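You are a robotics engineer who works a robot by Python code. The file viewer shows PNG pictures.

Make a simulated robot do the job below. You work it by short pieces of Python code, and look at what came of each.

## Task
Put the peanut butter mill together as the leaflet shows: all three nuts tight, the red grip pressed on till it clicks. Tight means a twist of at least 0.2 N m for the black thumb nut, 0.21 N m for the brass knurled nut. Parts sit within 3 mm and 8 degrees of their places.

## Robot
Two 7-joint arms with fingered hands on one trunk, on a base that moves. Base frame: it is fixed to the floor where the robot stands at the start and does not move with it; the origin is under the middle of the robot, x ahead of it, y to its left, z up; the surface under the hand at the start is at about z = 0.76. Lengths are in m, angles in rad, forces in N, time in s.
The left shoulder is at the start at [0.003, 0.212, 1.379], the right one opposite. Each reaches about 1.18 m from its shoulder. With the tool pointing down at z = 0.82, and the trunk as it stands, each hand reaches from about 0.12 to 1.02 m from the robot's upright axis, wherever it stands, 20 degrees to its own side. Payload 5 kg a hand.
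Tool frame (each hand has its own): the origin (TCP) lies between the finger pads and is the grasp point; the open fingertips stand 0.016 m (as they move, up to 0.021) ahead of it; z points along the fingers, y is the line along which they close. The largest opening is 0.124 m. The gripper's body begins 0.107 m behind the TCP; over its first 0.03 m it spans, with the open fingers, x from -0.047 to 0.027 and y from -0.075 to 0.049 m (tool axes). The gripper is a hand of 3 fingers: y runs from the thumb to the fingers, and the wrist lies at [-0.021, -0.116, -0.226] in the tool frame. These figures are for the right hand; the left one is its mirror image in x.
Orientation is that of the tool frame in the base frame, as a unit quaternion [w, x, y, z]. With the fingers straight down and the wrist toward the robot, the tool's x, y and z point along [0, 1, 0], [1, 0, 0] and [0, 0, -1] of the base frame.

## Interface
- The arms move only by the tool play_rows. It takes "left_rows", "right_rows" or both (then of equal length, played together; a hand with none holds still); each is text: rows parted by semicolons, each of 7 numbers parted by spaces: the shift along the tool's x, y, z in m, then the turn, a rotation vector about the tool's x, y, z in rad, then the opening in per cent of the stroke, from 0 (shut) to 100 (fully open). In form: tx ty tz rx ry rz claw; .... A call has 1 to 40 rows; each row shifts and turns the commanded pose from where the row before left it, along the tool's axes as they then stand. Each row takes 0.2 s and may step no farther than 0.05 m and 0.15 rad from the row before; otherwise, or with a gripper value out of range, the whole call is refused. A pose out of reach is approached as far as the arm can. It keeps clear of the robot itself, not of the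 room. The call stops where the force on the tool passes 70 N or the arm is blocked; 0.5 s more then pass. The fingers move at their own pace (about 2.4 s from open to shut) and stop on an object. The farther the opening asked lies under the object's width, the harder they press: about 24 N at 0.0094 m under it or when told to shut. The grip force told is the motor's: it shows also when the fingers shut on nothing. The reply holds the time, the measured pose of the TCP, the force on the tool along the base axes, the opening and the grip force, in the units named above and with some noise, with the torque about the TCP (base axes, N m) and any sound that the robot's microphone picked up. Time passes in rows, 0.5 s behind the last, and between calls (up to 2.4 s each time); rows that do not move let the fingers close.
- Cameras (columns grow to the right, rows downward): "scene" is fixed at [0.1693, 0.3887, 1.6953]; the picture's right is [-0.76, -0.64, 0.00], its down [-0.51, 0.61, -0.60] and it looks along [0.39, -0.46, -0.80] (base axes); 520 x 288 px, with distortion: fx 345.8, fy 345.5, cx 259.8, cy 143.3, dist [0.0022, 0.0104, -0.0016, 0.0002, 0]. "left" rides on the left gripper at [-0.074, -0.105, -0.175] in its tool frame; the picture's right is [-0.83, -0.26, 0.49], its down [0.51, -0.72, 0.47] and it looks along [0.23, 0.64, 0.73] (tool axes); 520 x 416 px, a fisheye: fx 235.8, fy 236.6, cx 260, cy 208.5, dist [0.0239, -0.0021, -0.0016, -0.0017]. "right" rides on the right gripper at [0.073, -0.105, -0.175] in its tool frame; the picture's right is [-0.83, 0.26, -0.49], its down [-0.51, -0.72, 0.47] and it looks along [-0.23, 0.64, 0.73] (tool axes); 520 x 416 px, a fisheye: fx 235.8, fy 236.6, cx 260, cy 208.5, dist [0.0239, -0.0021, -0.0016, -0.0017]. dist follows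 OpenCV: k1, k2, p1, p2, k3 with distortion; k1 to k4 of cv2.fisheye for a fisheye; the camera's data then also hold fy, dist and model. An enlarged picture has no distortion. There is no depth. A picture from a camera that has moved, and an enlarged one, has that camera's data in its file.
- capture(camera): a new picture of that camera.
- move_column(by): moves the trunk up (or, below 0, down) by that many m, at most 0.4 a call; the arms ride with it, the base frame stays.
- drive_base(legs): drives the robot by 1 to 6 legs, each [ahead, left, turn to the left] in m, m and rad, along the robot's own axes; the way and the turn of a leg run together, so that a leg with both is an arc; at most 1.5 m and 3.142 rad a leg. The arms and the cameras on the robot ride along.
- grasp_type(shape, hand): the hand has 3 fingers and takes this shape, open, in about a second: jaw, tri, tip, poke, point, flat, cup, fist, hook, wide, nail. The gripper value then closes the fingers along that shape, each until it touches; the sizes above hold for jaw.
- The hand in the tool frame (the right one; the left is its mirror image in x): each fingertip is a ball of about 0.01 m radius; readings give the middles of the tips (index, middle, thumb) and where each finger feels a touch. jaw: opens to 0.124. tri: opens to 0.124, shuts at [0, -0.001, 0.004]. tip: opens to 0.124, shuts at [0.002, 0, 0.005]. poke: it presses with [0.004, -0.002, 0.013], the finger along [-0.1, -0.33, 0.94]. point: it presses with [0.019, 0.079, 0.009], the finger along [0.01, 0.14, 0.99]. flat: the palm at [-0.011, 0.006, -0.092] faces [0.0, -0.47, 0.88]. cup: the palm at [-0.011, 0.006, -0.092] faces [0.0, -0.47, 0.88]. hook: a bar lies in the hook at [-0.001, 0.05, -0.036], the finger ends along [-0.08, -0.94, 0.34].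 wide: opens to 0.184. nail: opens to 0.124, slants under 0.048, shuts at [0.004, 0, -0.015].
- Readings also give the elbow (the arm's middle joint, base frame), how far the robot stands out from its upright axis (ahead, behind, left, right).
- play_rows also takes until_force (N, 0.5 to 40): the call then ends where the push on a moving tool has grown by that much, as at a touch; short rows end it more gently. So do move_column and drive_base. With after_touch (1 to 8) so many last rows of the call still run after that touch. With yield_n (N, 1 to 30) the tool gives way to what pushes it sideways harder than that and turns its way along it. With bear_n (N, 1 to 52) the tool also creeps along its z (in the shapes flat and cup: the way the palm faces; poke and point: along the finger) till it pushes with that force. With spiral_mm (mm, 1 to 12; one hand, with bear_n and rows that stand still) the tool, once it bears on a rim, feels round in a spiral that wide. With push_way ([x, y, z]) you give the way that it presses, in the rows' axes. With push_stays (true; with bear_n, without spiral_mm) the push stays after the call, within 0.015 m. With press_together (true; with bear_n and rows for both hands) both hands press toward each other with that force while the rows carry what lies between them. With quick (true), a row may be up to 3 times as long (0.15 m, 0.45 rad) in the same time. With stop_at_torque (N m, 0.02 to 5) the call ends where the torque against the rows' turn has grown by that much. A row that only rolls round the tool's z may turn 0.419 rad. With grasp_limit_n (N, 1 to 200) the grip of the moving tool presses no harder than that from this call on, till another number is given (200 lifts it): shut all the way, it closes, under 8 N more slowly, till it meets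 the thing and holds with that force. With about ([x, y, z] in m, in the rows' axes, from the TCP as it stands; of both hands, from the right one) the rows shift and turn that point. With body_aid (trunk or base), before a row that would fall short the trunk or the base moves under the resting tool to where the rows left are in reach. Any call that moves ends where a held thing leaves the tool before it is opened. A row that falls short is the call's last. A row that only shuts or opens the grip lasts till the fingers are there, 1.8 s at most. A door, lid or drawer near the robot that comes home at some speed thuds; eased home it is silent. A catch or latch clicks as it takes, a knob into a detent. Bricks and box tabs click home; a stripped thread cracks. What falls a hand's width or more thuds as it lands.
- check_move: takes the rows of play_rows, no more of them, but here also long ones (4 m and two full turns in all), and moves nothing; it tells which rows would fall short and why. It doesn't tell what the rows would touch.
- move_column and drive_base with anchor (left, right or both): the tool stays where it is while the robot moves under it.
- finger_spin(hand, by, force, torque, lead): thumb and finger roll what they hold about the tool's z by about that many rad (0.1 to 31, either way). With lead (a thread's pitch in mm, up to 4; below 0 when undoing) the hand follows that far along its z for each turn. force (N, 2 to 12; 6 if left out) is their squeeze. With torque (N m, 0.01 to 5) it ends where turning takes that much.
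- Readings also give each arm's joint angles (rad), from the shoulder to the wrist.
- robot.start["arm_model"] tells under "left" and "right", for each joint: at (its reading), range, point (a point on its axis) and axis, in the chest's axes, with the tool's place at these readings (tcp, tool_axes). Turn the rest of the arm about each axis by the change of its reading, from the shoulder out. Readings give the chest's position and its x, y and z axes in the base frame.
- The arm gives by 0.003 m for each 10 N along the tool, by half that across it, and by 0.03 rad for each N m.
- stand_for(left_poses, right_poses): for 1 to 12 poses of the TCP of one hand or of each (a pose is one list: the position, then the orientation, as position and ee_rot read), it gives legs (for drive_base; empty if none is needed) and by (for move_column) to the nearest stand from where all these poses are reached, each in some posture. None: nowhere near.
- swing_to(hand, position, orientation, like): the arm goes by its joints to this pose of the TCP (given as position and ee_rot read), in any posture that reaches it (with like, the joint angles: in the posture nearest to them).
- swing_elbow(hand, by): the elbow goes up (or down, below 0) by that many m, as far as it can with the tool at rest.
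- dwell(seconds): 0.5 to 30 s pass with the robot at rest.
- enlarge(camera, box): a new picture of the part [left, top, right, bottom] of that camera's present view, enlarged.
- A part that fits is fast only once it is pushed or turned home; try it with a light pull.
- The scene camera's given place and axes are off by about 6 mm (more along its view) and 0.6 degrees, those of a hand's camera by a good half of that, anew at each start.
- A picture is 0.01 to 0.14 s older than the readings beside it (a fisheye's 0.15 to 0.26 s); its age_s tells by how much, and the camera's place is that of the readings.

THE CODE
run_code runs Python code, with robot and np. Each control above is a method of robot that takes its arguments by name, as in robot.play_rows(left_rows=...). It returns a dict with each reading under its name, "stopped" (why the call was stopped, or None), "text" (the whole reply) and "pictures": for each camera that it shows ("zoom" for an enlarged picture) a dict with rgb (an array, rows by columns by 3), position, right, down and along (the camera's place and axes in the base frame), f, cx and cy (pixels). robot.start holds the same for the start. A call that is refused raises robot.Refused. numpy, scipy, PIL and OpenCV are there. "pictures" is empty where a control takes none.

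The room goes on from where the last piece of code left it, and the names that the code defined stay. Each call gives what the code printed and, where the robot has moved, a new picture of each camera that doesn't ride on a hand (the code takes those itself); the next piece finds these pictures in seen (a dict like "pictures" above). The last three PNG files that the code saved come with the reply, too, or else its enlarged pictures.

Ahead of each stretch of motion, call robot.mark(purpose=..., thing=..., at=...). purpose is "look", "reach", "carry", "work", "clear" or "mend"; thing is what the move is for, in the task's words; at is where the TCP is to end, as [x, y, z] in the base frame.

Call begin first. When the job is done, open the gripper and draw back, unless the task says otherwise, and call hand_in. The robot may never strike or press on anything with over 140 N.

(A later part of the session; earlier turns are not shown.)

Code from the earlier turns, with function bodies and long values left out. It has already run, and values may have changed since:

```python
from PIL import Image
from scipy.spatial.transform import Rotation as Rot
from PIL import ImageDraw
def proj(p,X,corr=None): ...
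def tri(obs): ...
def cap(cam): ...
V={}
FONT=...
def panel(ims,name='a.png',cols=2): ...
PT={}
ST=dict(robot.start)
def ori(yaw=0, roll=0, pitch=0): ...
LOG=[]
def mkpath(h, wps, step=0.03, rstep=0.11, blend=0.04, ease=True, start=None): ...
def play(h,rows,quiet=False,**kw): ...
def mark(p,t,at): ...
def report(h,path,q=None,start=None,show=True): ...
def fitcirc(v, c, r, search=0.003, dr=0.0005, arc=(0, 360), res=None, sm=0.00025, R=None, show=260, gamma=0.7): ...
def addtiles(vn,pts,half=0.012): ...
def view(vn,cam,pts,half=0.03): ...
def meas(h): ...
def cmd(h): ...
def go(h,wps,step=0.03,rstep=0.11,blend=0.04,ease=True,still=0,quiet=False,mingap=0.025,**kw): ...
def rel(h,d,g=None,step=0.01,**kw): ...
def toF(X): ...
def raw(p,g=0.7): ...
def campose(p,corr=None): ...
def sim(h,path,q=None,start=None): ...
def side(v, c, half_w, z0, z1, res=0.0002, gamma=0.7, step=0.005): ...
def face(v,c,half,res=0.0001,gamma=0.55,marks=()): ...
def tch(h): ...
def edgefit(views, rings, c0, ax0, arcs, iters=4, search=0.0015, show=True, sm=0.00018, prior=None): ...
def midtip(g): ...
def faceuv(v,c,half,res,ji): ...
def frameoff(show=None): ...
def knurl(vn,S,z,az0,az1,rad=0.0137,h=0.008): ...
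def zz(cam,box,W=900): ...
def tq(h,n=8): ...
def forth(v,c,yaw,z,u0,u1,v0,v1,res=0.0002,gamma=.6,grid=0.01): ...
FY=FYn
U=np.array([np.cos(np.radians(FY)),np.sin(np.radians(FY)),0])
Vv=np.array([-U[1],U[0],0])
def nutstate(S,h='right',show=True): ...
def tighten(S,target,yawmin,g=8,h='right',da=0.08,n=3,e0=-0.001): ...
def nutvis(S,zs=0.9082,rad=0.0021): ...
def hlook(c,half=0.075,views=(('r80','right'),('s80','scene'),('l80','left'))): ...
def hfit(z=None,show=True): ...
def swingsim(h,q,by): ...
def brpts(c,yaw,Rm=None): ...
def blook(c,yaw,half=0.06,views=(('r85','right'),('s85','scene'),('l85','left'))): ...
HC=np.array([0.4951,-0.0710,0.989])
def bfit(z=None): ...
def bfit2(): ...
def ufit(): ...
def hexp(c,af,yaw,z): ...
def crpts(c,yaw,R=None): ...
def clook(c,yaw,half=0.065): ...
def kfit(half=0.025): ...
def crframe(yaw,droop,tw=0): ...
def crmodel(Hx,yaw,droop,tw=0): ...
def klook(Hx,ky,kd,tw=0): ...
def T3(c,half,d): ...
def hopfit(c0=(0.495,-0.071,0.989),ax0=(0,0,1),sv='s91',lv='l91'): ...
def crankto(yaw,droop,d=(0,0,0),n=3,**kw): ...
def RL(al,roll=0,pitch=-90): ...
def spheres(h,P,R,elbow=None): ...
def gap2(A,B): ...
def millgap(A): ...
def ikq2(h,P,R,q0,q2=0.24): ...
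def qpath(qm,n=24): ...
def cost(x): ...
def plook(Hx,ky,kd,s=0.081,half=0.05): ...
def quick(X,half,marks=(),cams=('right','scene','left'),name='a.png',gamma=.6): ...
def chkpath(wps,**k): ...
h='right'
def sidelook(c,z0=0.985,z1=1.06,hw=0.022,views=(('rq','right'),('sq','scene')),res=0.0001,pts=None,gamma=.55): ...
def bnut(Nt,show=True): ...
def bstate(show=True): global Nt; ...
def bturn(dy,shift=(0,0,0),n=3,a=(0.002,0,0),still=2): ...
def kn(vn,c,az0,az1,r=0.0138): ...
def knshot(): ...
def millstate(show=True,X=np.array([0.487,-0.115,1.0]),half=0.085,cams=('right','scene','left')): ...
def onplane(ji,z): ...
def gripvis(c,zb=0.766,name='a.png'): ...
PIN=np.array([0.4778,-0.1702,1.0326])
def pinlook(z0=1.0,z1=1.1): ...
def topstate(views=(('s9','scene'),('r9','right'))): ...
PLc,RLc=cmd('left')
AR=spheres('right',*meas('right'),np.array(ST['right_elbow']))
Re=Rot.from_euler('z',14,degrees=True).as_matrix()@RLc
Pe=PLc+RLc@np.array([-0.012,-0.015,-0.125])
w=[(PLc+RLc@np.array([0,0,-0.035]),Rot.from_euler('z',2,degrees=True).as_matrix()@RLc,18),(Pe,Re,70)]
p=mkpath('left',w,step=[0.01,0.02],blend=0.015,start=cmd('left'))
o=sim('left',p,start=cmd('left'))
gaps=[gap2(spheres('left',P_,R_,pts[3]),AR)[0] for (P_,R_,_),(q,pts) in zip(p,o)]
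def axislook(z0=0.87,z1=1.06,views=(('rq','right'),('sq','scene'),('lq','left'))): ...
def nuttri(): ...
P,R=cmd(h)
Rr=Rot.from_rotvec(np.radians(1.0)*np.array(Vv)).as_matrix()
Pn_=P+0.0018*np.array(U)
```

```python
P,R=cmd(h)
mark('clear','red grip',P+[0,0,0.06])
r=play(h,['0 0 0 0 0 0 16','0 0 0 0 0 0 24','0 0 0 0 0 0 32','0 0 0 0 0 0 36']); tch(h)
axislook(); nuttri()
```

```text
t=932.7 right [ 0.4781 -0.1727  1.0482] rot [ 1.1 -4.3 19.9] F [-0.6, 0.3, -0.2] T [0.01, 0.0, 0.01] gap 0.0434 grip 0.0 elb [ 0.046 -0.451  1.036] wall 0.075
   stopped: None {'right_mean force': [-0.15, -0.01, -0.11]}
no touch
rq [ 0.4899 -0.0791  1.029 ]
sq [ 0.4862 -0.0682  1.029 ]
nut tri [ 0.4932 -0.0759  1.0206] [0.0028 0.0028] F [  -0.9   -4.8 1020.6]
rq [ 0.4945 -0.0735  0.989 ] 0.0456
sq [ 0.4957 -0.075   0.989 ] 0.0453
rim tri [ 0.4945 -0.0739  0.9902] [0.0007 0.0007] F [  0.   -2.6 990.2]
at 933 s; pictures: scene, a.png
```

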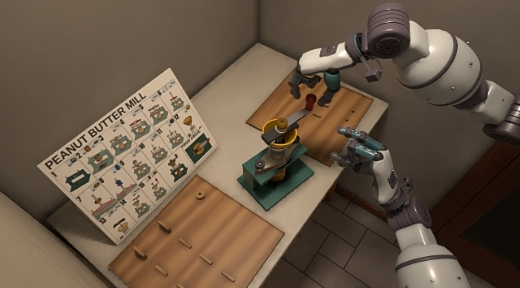

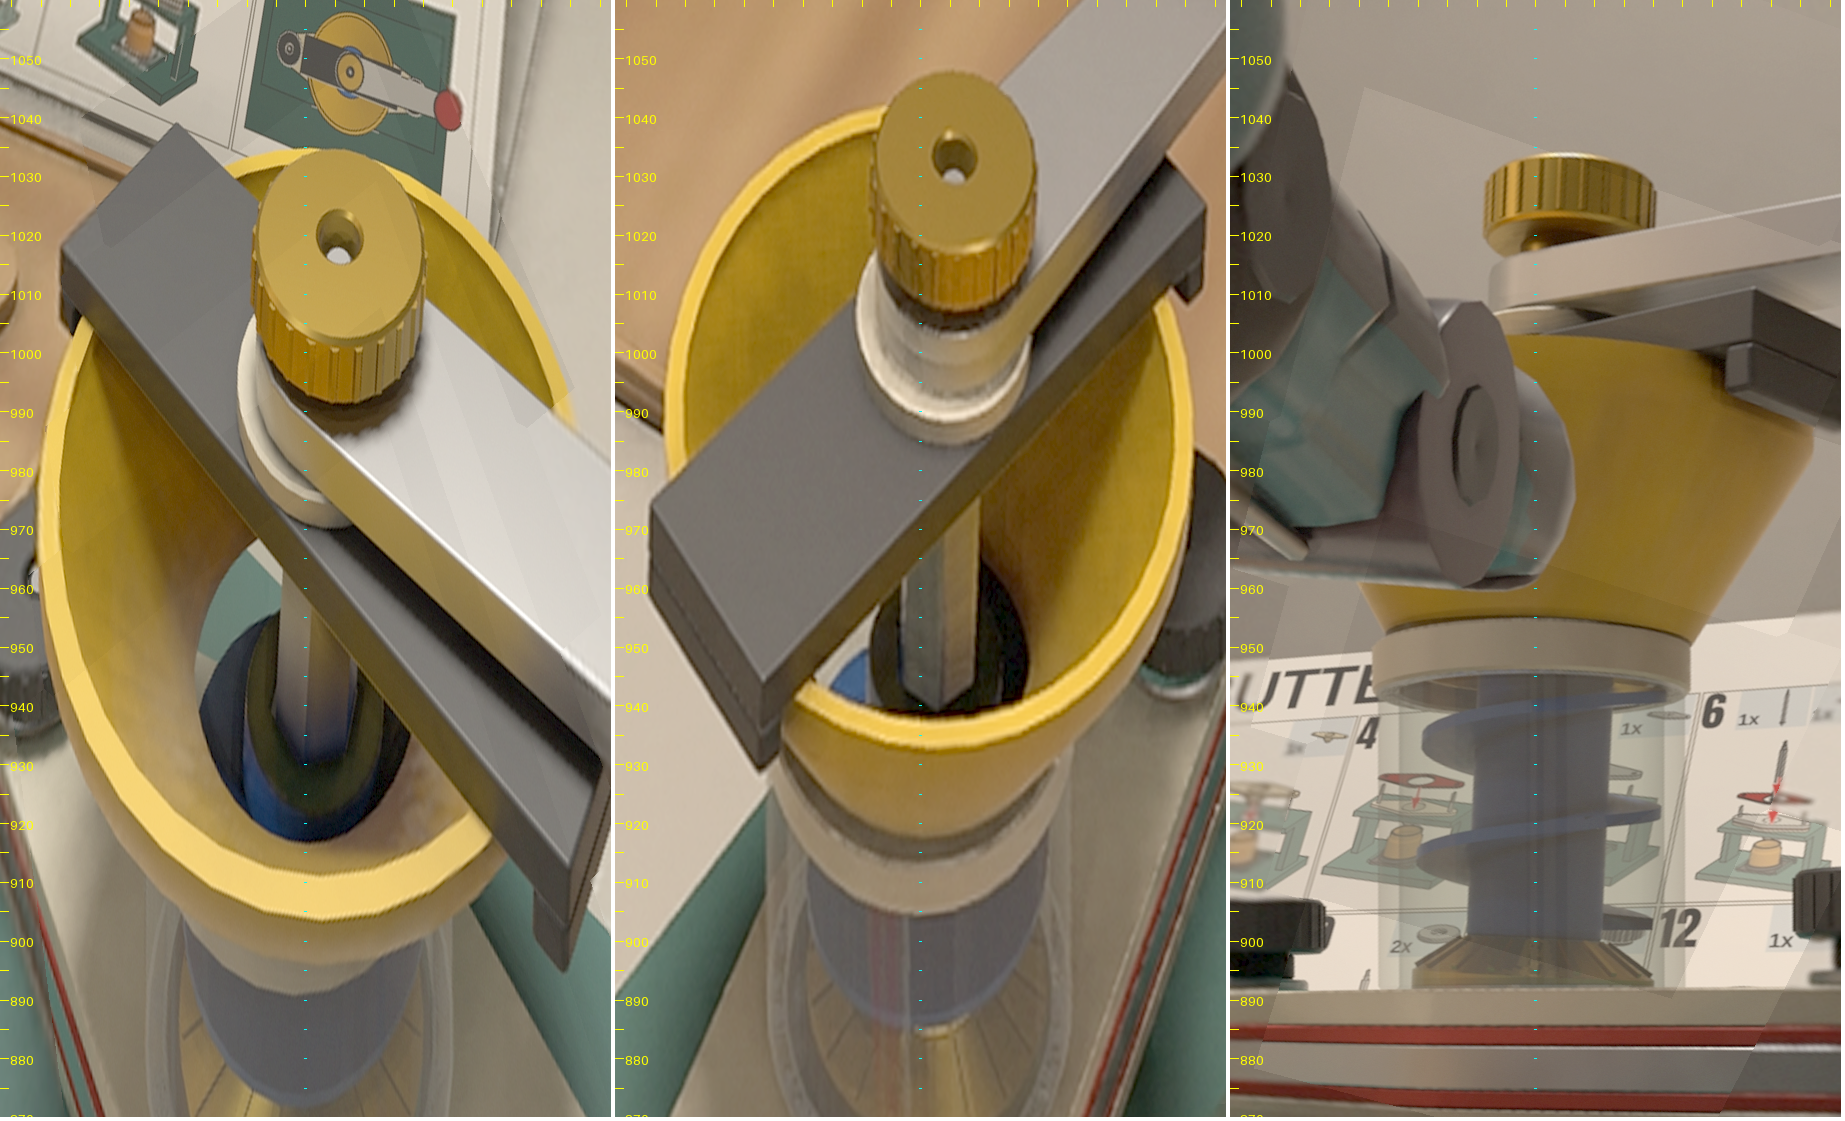

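```python
Xg=np.array([0.479,-0.177,1.03])
quick(Xg,0.05,marks=[[PIN]],name='b.png')
view('s91','scene',[HC],0.06); view('l91','left',[HC],0.06); view('r91','right',[HC],0.06)
addtiles('r91',[HC+[-0.035,0,0],HC+[0,0.03,0],HC+[0.03,-0.02,0]],0.025); addtiles('s91',[HC+[0.035,0,0],HC+[-0.03,0.02,0],HC+[-0.02,-0.03,0]],0.025)
def hopfit2(c0=(0.4945,-0.0735,0.990),ax0=(0,-0.04,1)):
    arcs={('s91',0):[(-60,50),(125,235)],('r91',0):[(-60,-20),(125,235)],('s91',1):[(-60,50),(125,235)],('r91',1):[(-60,-20),(125,235)]}
    c,ax,e,ims=edgefit(['s91','r91'],[(0,0.042),(0,0.045)],c0,np.array(ax0)/np.linalg.norm(ax0),arcs,search=0.002,iters=6)
    print('hopper',c.round(4),np.degrees(ax[:2]).round(1),round(e,3),'F',(np.array(toF(c))*1000).round(1)); panel(ims,'c.png',2)
hopfit2()
print([ (l if isinstance(l,str) else type(l)) for l in LOG[-2:]][:1], len(LOG))
```

```text
hopper [ 0.4942 -0.0727  0.9903] [-1.6 -5. ] 0.061 F [ -0.4  -1.6 990.3]
[<class 'dict'>] 352
at 933 s; pictures: b.png, c.png
```

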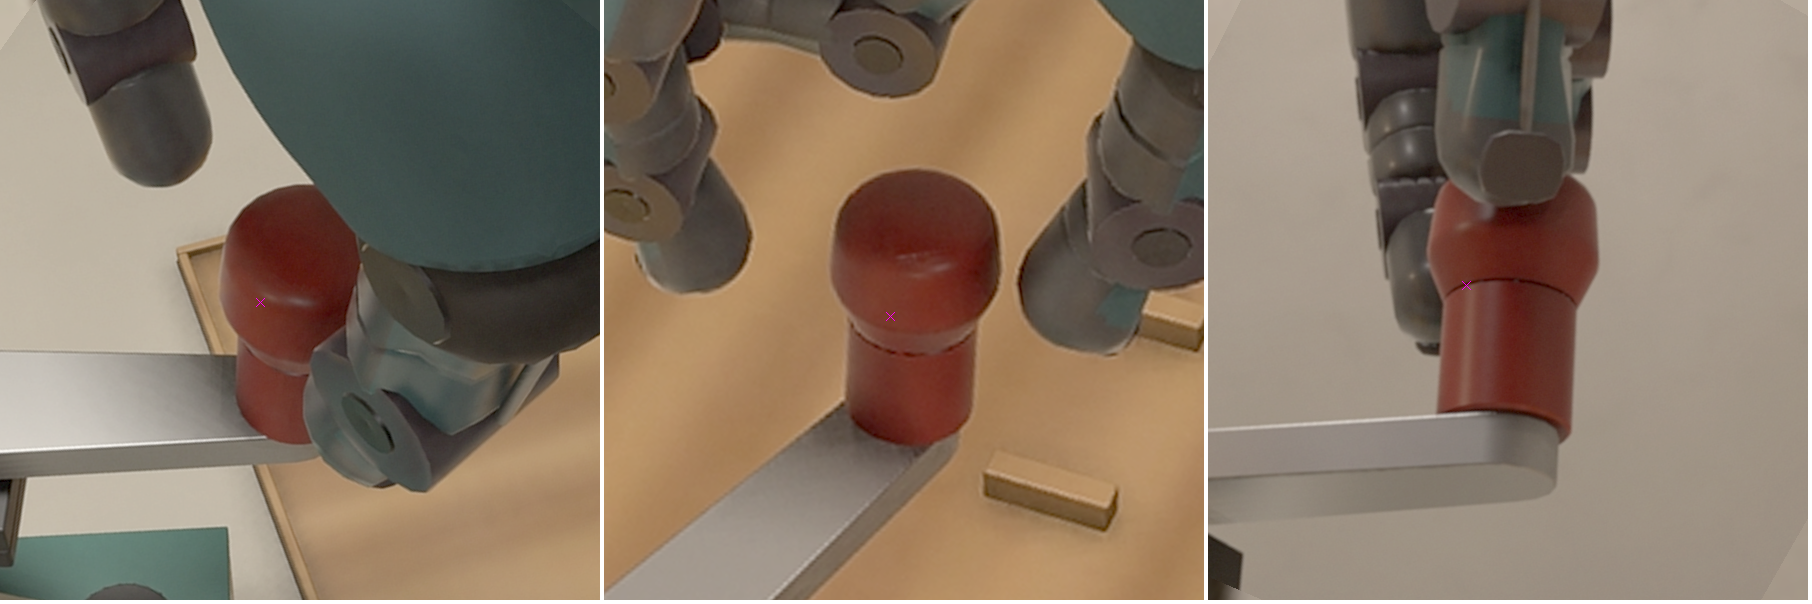

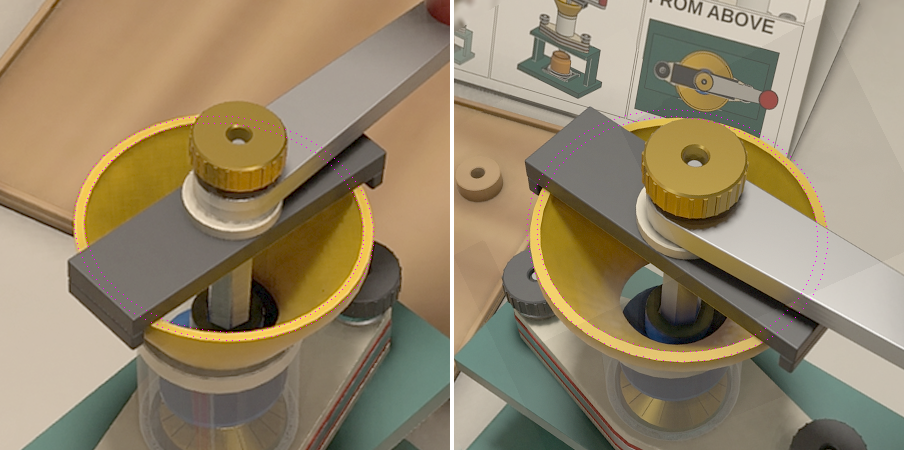

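```python
HD=T3(Xg,0.05,{'sq':(311,255),'lq':(305,246)})
print(np.round(toF(HD),4))
Rv=ori(FY); Uu=np.array(U); Vn=np.array(Vv)
Pv=HD-0.031*Vn-Rv@np.array([0,-0.0005,0]); Pv[2]=HD[2]+0.0045+0.002
P,R=cmd(h); off=meas(h)[0]-P; print(off)
wps=[(P-0.012*Vn+[0,0,-0.002],ori(5),42),(Pv-off-0.002*Vn,Rv,40),(Pv-off,Rv,4)]
AL=spheres('left',*meas('left'),np.array(ST['left_elbow']))
chkpath(wps[:2],step=0.008,blend=0.006)
p=mkpath(h,wps[:2],step=0.008,blend=0.006,start=cmd(h))
for P_,R_,g in p:
    hw=g*0.00124/2+0.0075
    print([round(float(np.linalg.norm((P_+off+R_@np.array([0,s*hw,0.0045])-HD)[:2])-0.0141-0.009),4) for s in (1,-1)],end=' ')
```

```text
[ 0.4778 -0.1785  1.0396] [0.0004 0.0004]
[ 0.0007 -0.1086  1.0396]
[-0.0008  0.0011 -0.0011]
  sim: rows 8 elbow gap 0.080 wrist gap 0.310 joint margin 0.27 end elbow [ 0.055 -0.426  1.024] q [ 0.66  0.47 -0.41  1.99  0.29 -1.74  0.66]
[(0.088, 0.059), (0.087, 0.062), (0.087, 0.067), (0.088, 0.072), (0.09, 0.08), (0.092, 0.087), (0.094, 0.094), (0.094, 0.097)]
[0.009, 0.0059] [0.0081, 0.0087] [0.0082, 0.0117] [0.0091, 0.0141] [0.0115, 0.0164] [0.016, 0.019] [0.0209, 0.0215] [0.0234, 0.0227]
at 933 s; pictures: none, as the robot has not moved
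```

```python
mark('mend','red grip',Pv+0.012*Vn)
r=go(h,[wps[0],(Pv-off-0.001*Vn,Rv,30)],step=0.008,blend=0.006,quiet=True)
r=play(h,['0 0 0 0 0 0 5'],grasp_limit_n=4,quiet=True)
r=rel(h,0.007*Vn,step=0.003,still=2); tch(h); print(ST['right_fingertips'])
def leanstate(show=True):
    g=np.array([0.494,-0.075,1.027]); view('sn','scene',[g,HC+[-0.025,0.03,0],HC+[0.03,0.025,0],HC+[-0.035,-0.015,0]],0.022)
    c,_,im=fitcirc(V['sn'],g,0.0131,search=0.008,dr=0.0002,show=300)
    c2,r_,im2=fitcirc(V['sn'],HC,0.045,search=0.006,dr=0.0,arc=[(20,55),(110,215)],show=300)
    print('nut F',(np.array(toF(c))[:2]*1000).round(1),'rim (level fit) F',(np.array(toF(c2))[:2]*1000).round(1))
    if show:
        X=np.array([0.478,-0.182,1.04]); ims=[]
        for vn,cam in (('rq','right'),('sq','scene'),('lq','left')):
            view(vn,cam,[X],0.04); ims.append(face(V[vn],X,0.04,res=0.04/220,gamma=.55))
        view('lq2','left',[[0.495,-0.071,0.97]],0.06)
        panel(ims+[face(V['lq2'],[0.495,-0.071,0.975],0.06,res=0.06/220,gamma=.55),im,im2],'a.png',4)
    return c,c2
ls=leanstate()
```

```text
t=937.3 right [ 0.4743 -0.2021  1.0469] rot [-0.1  0.2 -9.2] F [0.2, -0.3, -0.8] T [-0.05, -0.03, 0.02] gap 0.0071 grip 0.1 elb [ 0.062 -0.42   1.026] wall 0.110
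   stopped: None {'right_mean force': [-0.03, -0.4, -0.39]}
   meas-cmd mm [-0.6  2.2 -0.3] deg [-0.06  0.25  0.18]
no touch
[[0.003, 0.0133, 0.0053], [-0.0125, -0.0044, -0.0571], [-0.0003, -0.0142, 0.003]]
nut F [-0.4 -7.2] rim (level fit) F [ 1.1 -2.7]
at 937 s; pictures: scene, a.png
```

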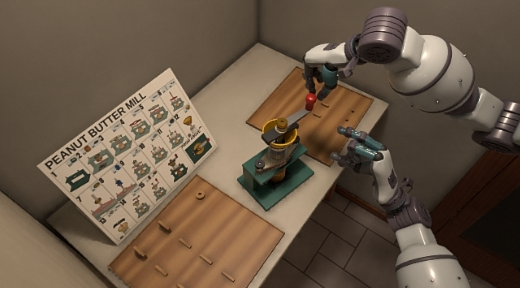

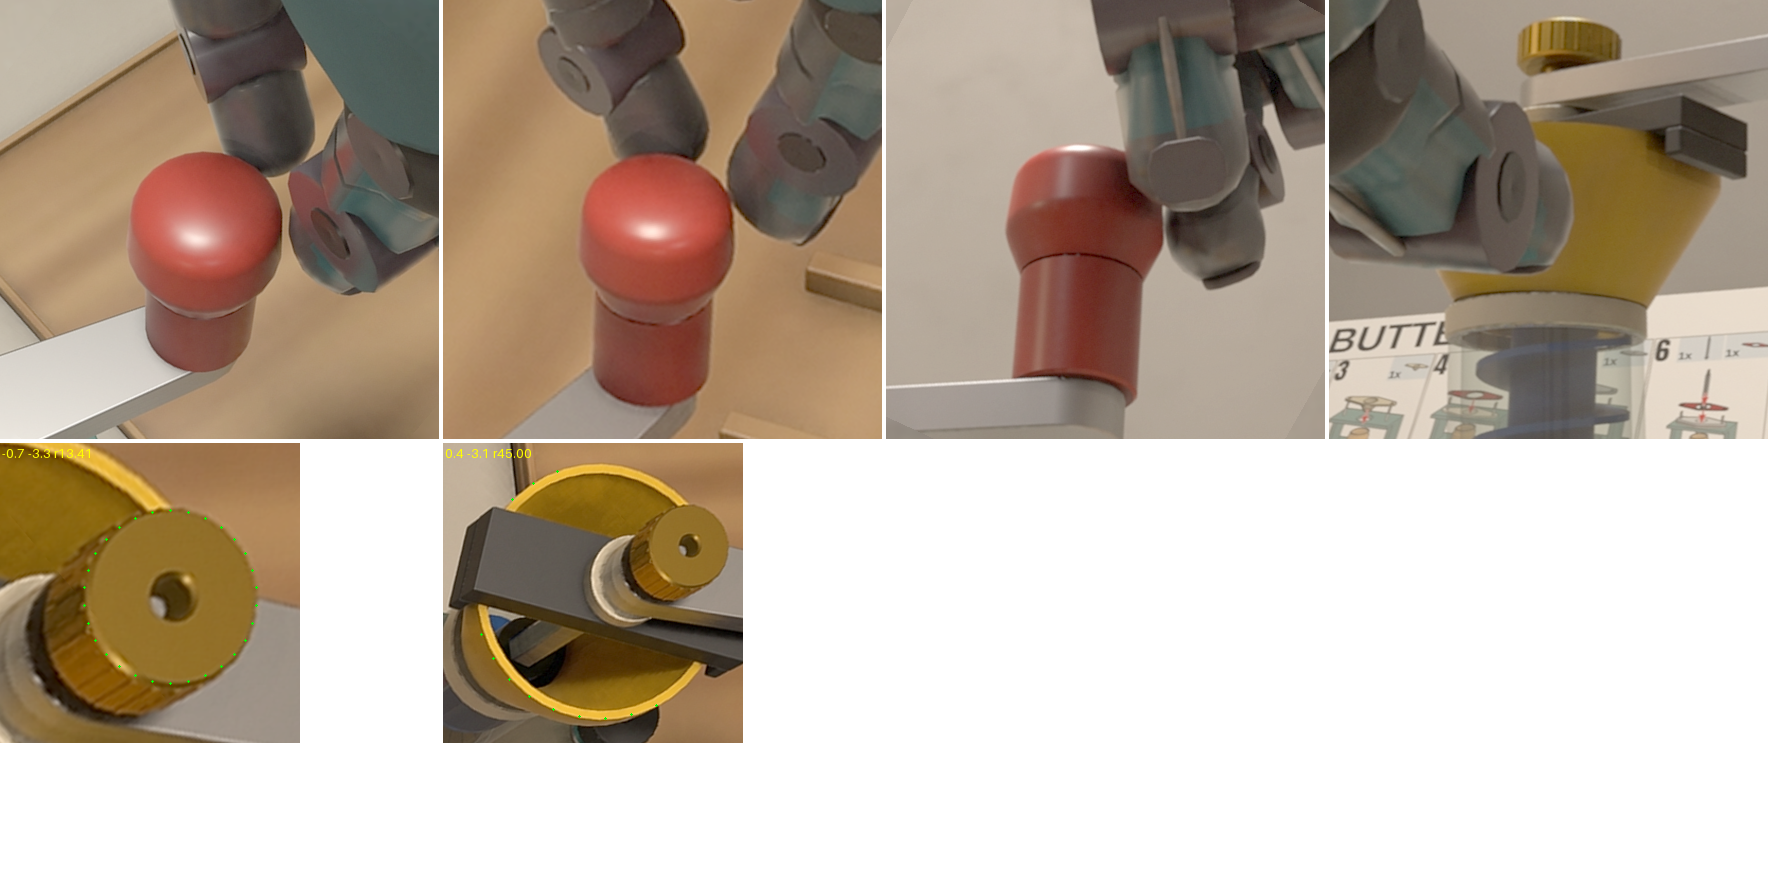

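```python
P,R=cmd(h)
r=go(h,[(P+0.004*Vn,R,5),(P+0.0095*Vn+[0,0,0.002],R,5)],step=[0.002,0.0012],blend=0,ease=False,still=2); tch(h)
ls=leanstate()
```

```text
t=939.2 right [ 0.4761 -0.1941  1.0499] rot [-0.1  0.2 -9.2] F [0.0, -0.1, 0.2] T [0.03, -0.03, -0.02] gap 0.0071 grip 0.1 elb [ 0.065 -0.417  1.024] wall 0.113
   stopped: None {'right_mean force': [-0.07, -0.32, 0.21], 'right_touch': [None, None, [0.0091, -0.009, 0.0055]]}
   meas-cmd mm [-0.4  0.8  0.7] deg [-0.06  0.25  0.18]
tips [[0.003, 0.0133, 0.0053], [-0.0125, -0.0044, -0.0571], [-0.0003, -0.0142, 0.003]] rel [None, None, [9.4, 5.2, 2.5]]
nut F [-0.7 -2.2] rim (level fit) F [0.5 0.1]
at 939 s; pictures: scene, a.png
```

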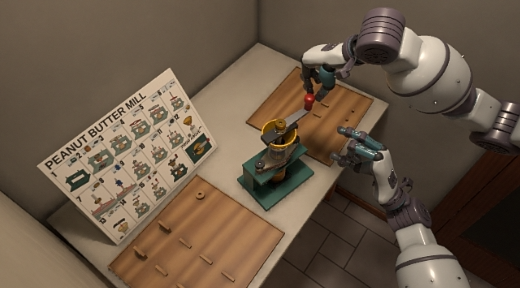

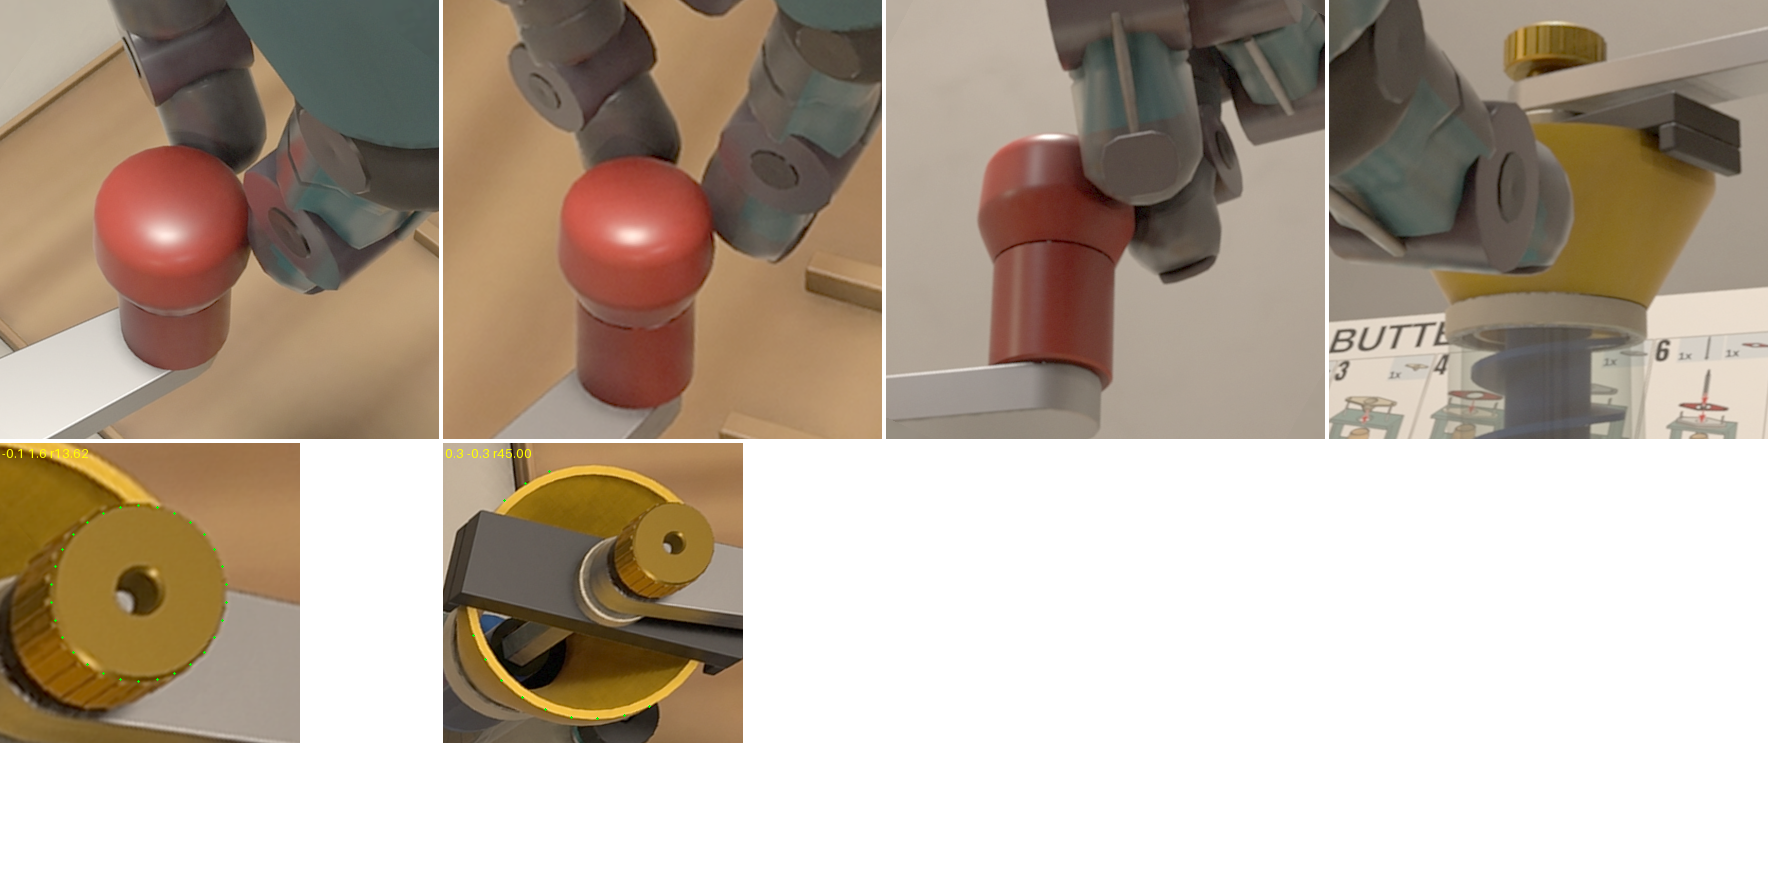

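```python
P,R=cmd(h)
r=go(h,[(P-0.0085*Vn+[0,0,-0.003],R,5)],step=0.00042,blend=0,ease=False,still=2); tch(h)
ls=leanstate()
```

```text
t=944.1 right [ 0.4749 -0.2016  1.047 ] rot [-0.1  0.2 -9.2] F [0.0, -0.3, 0.1] T [0.0, 0.0, -0.02] gap 0.0061 grip 0.0 elb [ 0.062 -0.42   1.025] wall 0.109
   stopped: None {'right_mean force': [0.2, 0.25, -0.02]}
   meas-cmd mm [-0.2  1.7  0.8] deg [-0.06  0.25  0.18]
no touch
nut F [-1.  -7.6] rim (level fit) F [ 1.1 -3.9]
at 944 s; pictures: scene, a.png
```

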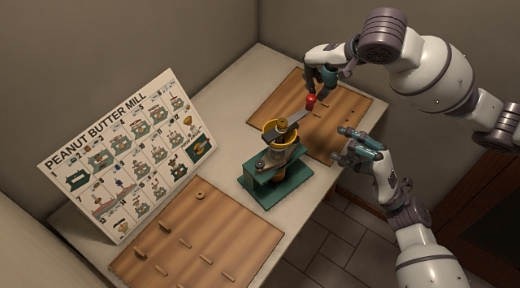

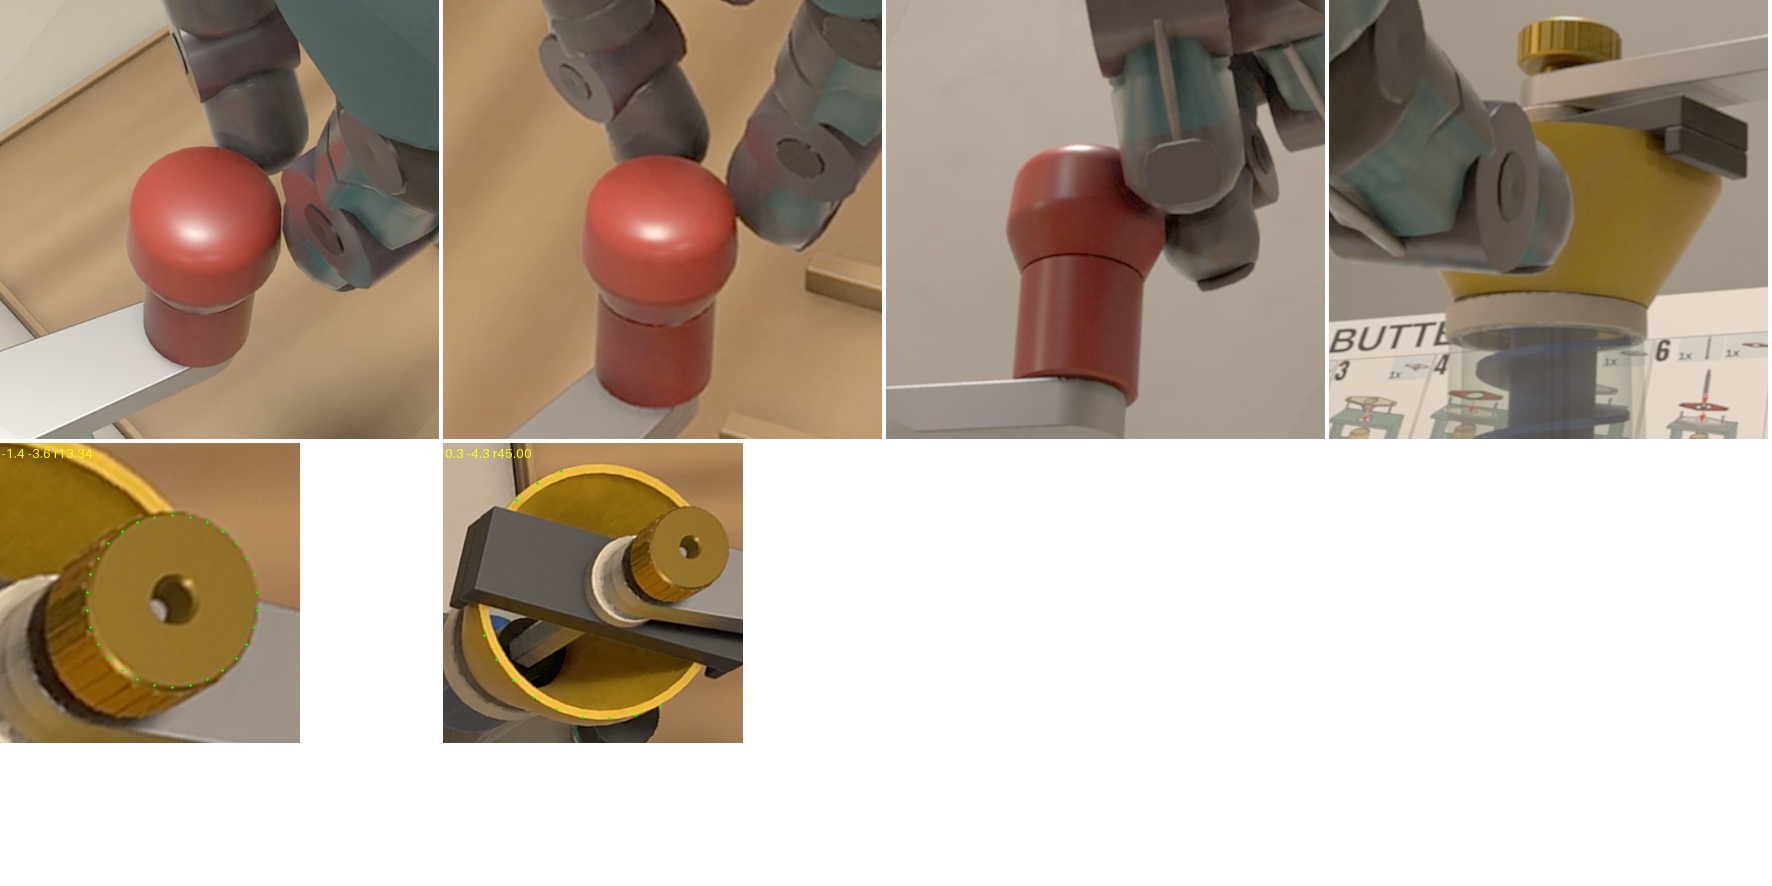

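```python
print(list(V.keys()))
print({k:(np.round(v,4).tolist() if hasattr(v,'__len__') else v) for k,v in PT.items()} if isinstance(PT,dict) else PT)
a=cap('right'); b=cap('left')
panel([raw(a).resize((936,749)),raw(b).resize((936,749))],'a.png',2)
```

```text
['scene0', 'left0', 'right0', 'left1', 'scene1', 'left2', 'scene2', 'right2', 'left3', 'left4', 'scene4', 'l5', 'l6', 's6', 'l7', 'l8', 'l9', 'r9', 's9', 'l10', 's10', 'l11', 'l12', 'l13', 'r13', 's13', 'l14', 'r14', 'l15', 'r15', 'l16', 'r16', 'l17', 'r17', 's17', 'left5', 'r18', 's18', 's18b', 'r19', 'sj', 'rj', 'l20', 'l21', 'lp', 'rp', 'sp', 'lp1', 'rp1', 'sp1', 'lq', 'sq', 'l22', 'l23', 'l24', 'l25', 'l30', 's30', 'l31', 'l32', 's32', 'l33', 'r34', 's34', 'l34', 'r40', 'r41', 'l41', 's41', 'r42', 'l42', 's42', 'r43', 'l43', 's43', 'r44', 'l44', 's44', 'r45', 'l45', 's45', 'r46', 'l46', 's46', 'r47', 's47', 'l47', 'r48', 'l48', 's48', 'r49', 's49', 'r50', 'l50', 's50', 'l49', 'r51', 'l51', 's51', 'r52', 'l52', 's52', 'r53', 'l53', 's53', 'r54', 'l54', 's54', 'r55', 's55', 'l55', 'r56', 's56', 'l56', 'r57', 's57', 'l57', 'r58', 's58', 'l58', 'r59', 's59', 'l59', 'r60', 's60', 'l60', 'r61', 's61', 'l61', 's62', 'l62', 'r62', 's63', 'l63', 'r63', 'sf', 'k', 'r64', 's64', 'l64', 'l70', 'l71', 'l72', 'l73', 's70', 's72', 's73', 'r73', 's74', 'l74', 'r74', 's75', 'r75', 'l75', 's76', 'l76', 'r76', 's77', 'r77', 's78', 'r78', 'rv', 'l79', 's79', 'r80', 's80', 'l80', 's81', 'l81', 's82', 'r83', 's83', 's84', 'l84', 'r85', 's85', 'l85', 's86', 'l86', 's87', 'l87', 'r88', 's88', 'l88', 's89', 'l89', 'r89', 'r90', 's90', 'l90', 'r91', 's91', 'l91', 'r92', 's92', 'l92', 'r93', 's93', 'l93', 'rq', 'rg1', 'sn', 'rg2', 'sg2', 'rg3', 'lq2']
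{'auger': [0.503, -0.2586, 0.812], 'brass': [0.5294, -0.2912, 0.7815], 'bridge': [0.503, -0.4795, 0.7822], 'burr': [0.451, -0.2672, 0.7807], 'bush': [0.4433, -0.4309, 0.7788], 'chL': [0.6837, -0.3561, 0.7724], 'chR': [0.6518, -0.484, 0.7725], 'chTop': [0.6678, -0.4204, 0.83], 'crHex': [0.5398, -0.3467, 0.7848], 'crPin': [0.5509, -0.446, 0.8057], 'dBL': [0.4537, 0.1468, 0.7685], 'dBR': [0.4592, 0.0778, 0.7685], 'hole': [0.5002, -0.058, 0.868], 'hopTop': [0.6205, -0.2761, 0.8103], 'lf1': [0.7326, 0.0228, 0.8048], 'lf2': [0.7169, -0.0314, 0.7723], 'lf3': [0.7152, 0.064, 0.7787], 'lf4': [0.7206, -0.0204, 0.779], 'nutA': [0.4964, -0.4071, 0.7811], 'nutB': [0.5952, -0.5125, 0.7812], 'pegL': [0.4497, -0.412, 0.7758], 'pegR': [0.455, -0.4617, 0.7758], 'plC': [0.554, 0.2018, 0.7788], 'plR': [0.5592, 0.1363, 0.7739], 'shaft': [0.626, 0.1262, 0.9168], 'spR': [0.6268, 0.2404, 0.7991], 'studL': [0.4963, 0.0079, 0.9082], 'studR': [0.5044, -0.1238, 0.9082], 'tBL': [0.5441, 0.0344, 0.868], 'tBR': [0.5553, -0.1447, 0.868], 'tFL': [0.461, 0.0296, 0.868], 'tFR': [0.4722, -0.1495, 0.868], 'wA': [0.6925, -0.2032, 0.768], 'wB': [0.589, -0.4369, 0.768], 'jar': [0.6384, 0.1838, 0.8142], 'dFL': [0.3845, 0.1418, 0.7685], 'dFR': [0.3904, 0.0721, 0.7686], 'g1L': [0.4614, 0.3594, 0.7783], 'g1R': [0.4721, 0.228, 0.7783], 'g2R': [0.4028, 0.2222, 0.7783], 'plL': [0.549, 0.2673, 0.7835], 'spL': [0.6161, 0.3719, 0.7991], 'g2L': [0.3922, 0.3538, 0.7783], 'mC': [0.5, -0.0581, 0.8817]}
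at 944 s; pictures: a.png
```

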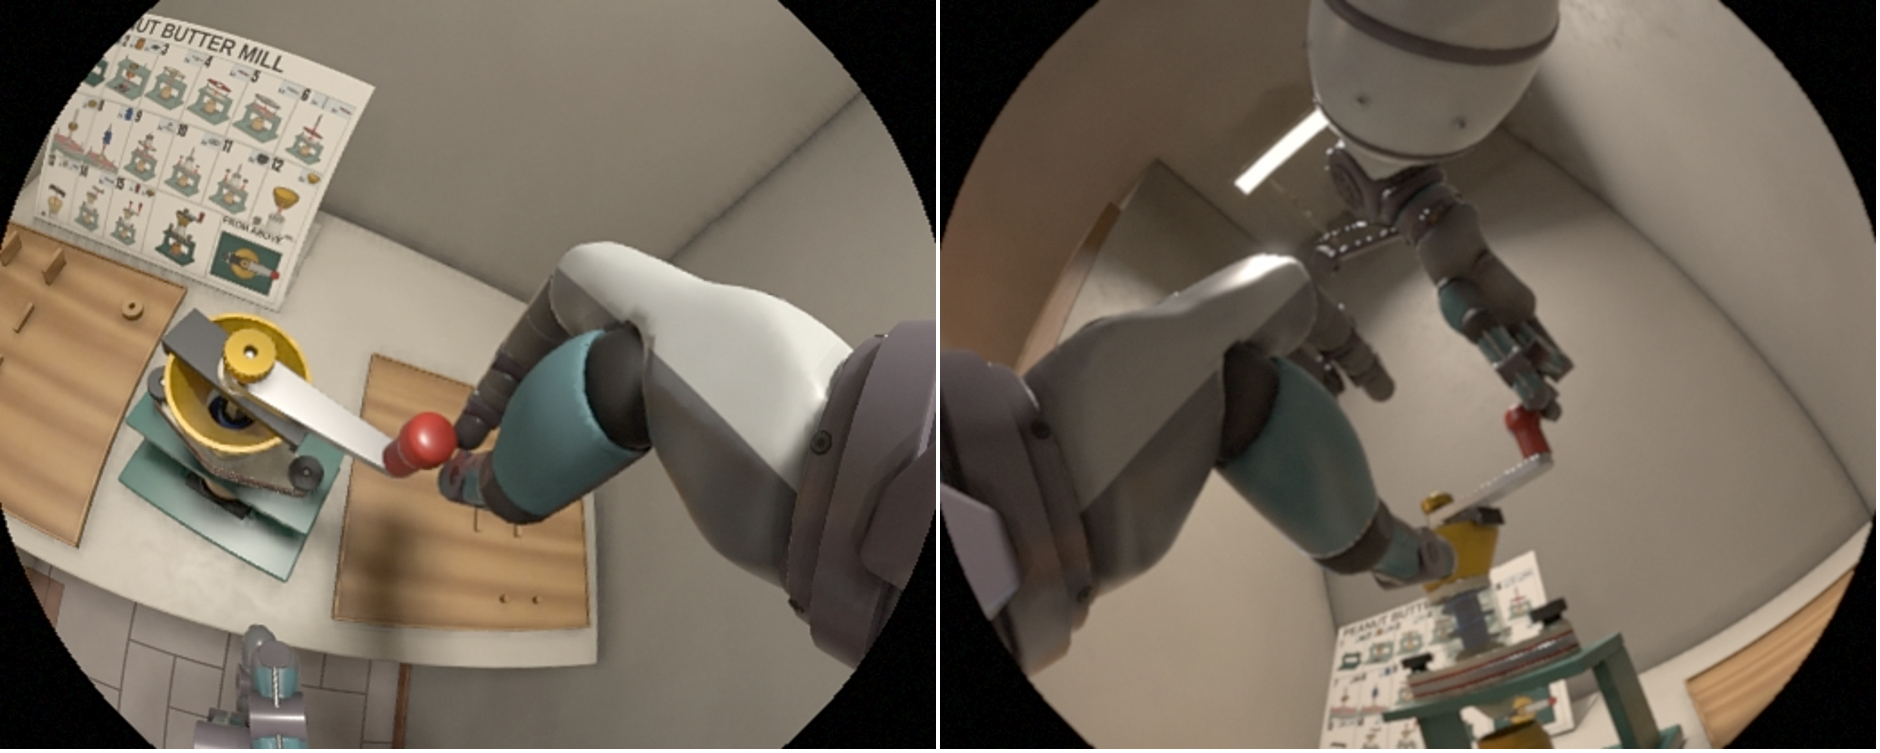

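```python
c=np.array(PT['shaft']); ims=[]
for k in ('scene0','left1','left2','left3','l5','l20','l21','l22','l23','l24','l25','l30'):
    C,_=campose(V[k]); print(k,C.round(3),len(V[k].get('tiles',[])))
for k in ('scene0','left1','left2','l24','l25','l30'):
    im=side(V[k],c,0.025,0.745,0.93,res=0.00018); ImageDraw.Draw(im).text((60,10),k,fill=(255,255,0),font=FONT); ims.append(im)
panel(ims,'a.png',6)
```

```text
scene0 [0.173 0.388 1.691] 25
left1 [0.695 0.077 1.281] 18
left2 [ 0.481 -0.034  1.28 ] 26
left3 [0.541 0.101 1.059] 31
l5 [0.333 0.209 0.98 ] 2
l20 [0.522 0.218 1.016] 6
l21 [0.519 0.217 0.978] 5
l22 [0.393 0.205 0.983] 5
l23 [0.454 0.113 0.958] 1
l24 [0.392 0.205 0.97 ] 5
l25 [0.404 0.207 0.959] 5
l30 [ 0.398 -0.139  1.065] 8
at 944 s; pictures: a.png
```

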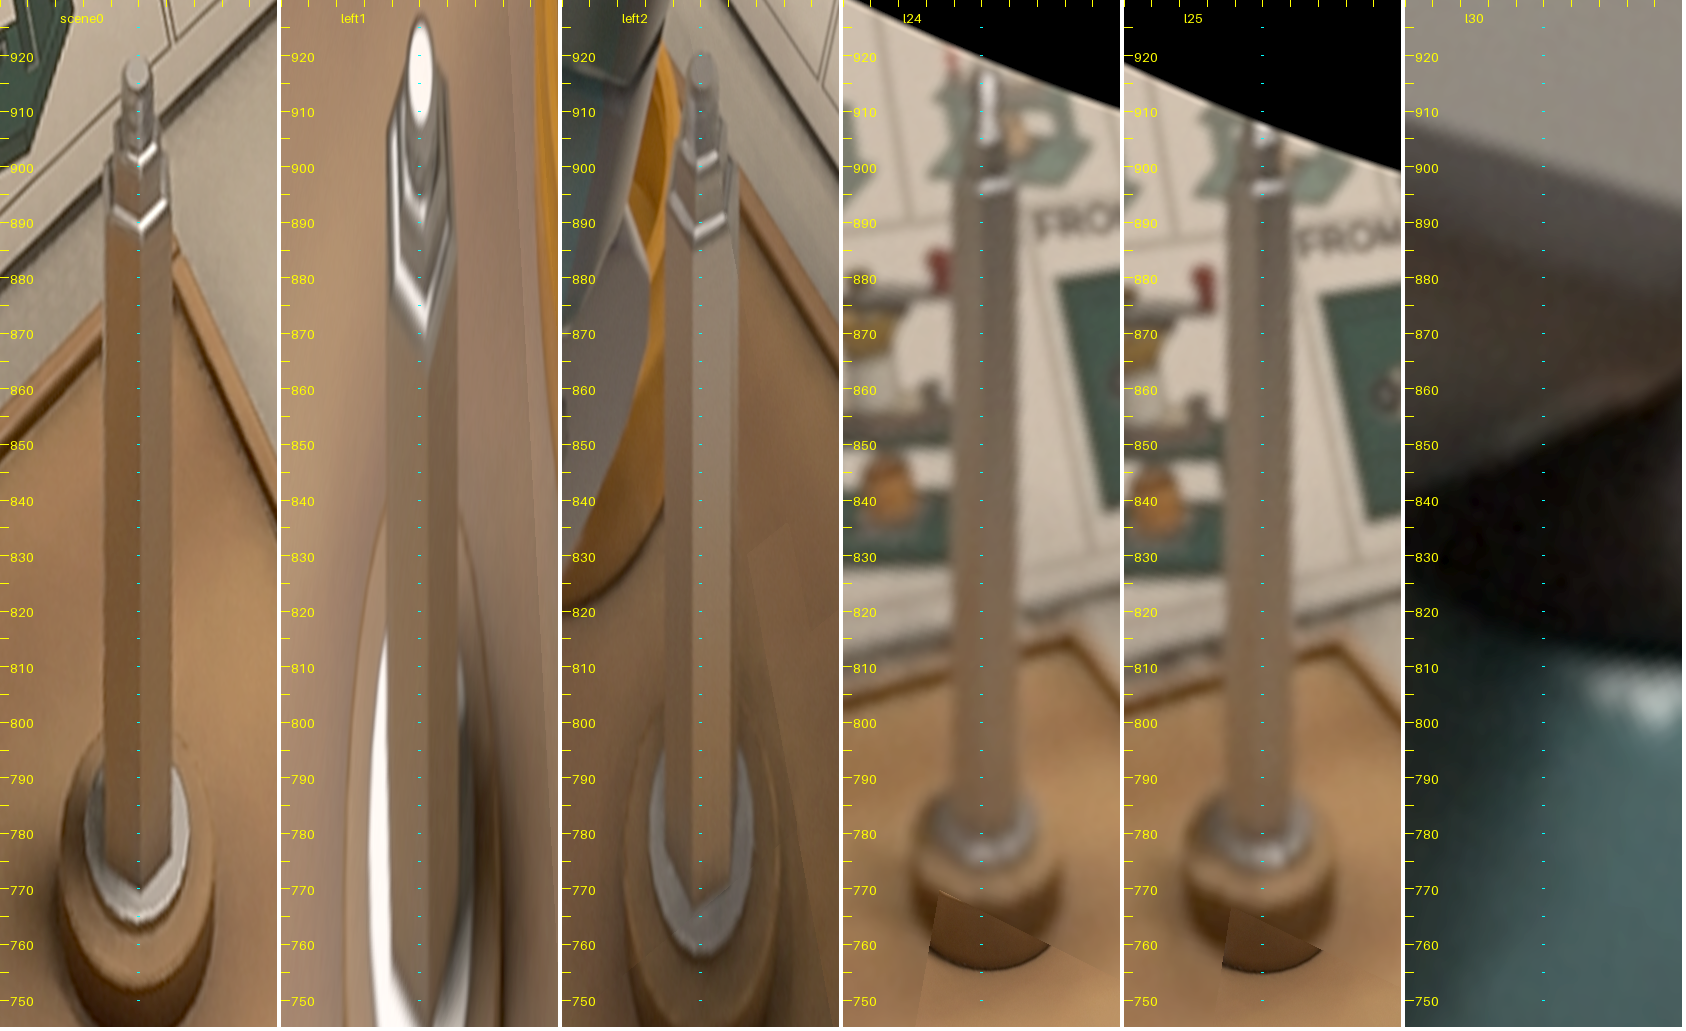

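```python
P,R=cmd(h)
AL=spheres('left',*meas('left'),np.array(ST['left_elbow']))
Pe=np.array([0.455,-0.275,1.15])
w=[(P-0.014*Vn+[0,0,0.004],R,8),(P-0.04*Vn+[0,0,0.05],R,45),(Pe,ori(-5),90)]
chkpath(w,step=[0.008,0.02,0.025],blend=[0.006,0.02])
mark('clear','red grip',Pe)
r=go(h,w,step=[0.008,0.02,0.025],blend=[0.006,0.02],still=2,grasp_limit_n=200)
ls=leanstate(show=False)
a=cap('scene')
panel([raw(V['scene0']).resize((936,518),Image.BICUBIC),raw(a).resize((936,518),Image.BICUBIC)],'b.png',2)
quick(np.array([0.49,-0.10,0.92]),0.17,name='a.png')
```

```text
sim: rows 9 elbow gap 0.065 wrist gap 0.262 joint margin 0.14 end elbow [ 0.077 -0.467  1.069] q [ 0.76  0.55 -0.27  2.05  0.51 -1.87  0.53]
[(0.092, 0.091), (0.095, 0.097), (0.102, 0.108), (0.115, 0.124), (0.127, 0.14), (0.141, 0.159), (0.156, 0.18), (0.17, 0.198), (0.177, 0.207)]
t=946.8 right [ 0.4543 -0.274   1.1494] rot [-0.2 -0.2 -5. ] F [0.1, -0.9, 1.7] T [-0.01, -0.03, -0.01] gap 0.0826 grip 0.2 elb [ 0.075 -0.466  1.068] wall 0.065
   stopped: None {'right_mean force': [0.19, -0.06, 0.16]}
   meas-cmd mm [-0.7  1.  -0.6] deg [-0.17 -0.15 -0.03]
nut F [-1.  -7.6] rim (level fit) F [ 1.1 -3.9]
at 947 s; pictures: scene, b.png, a.png
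```

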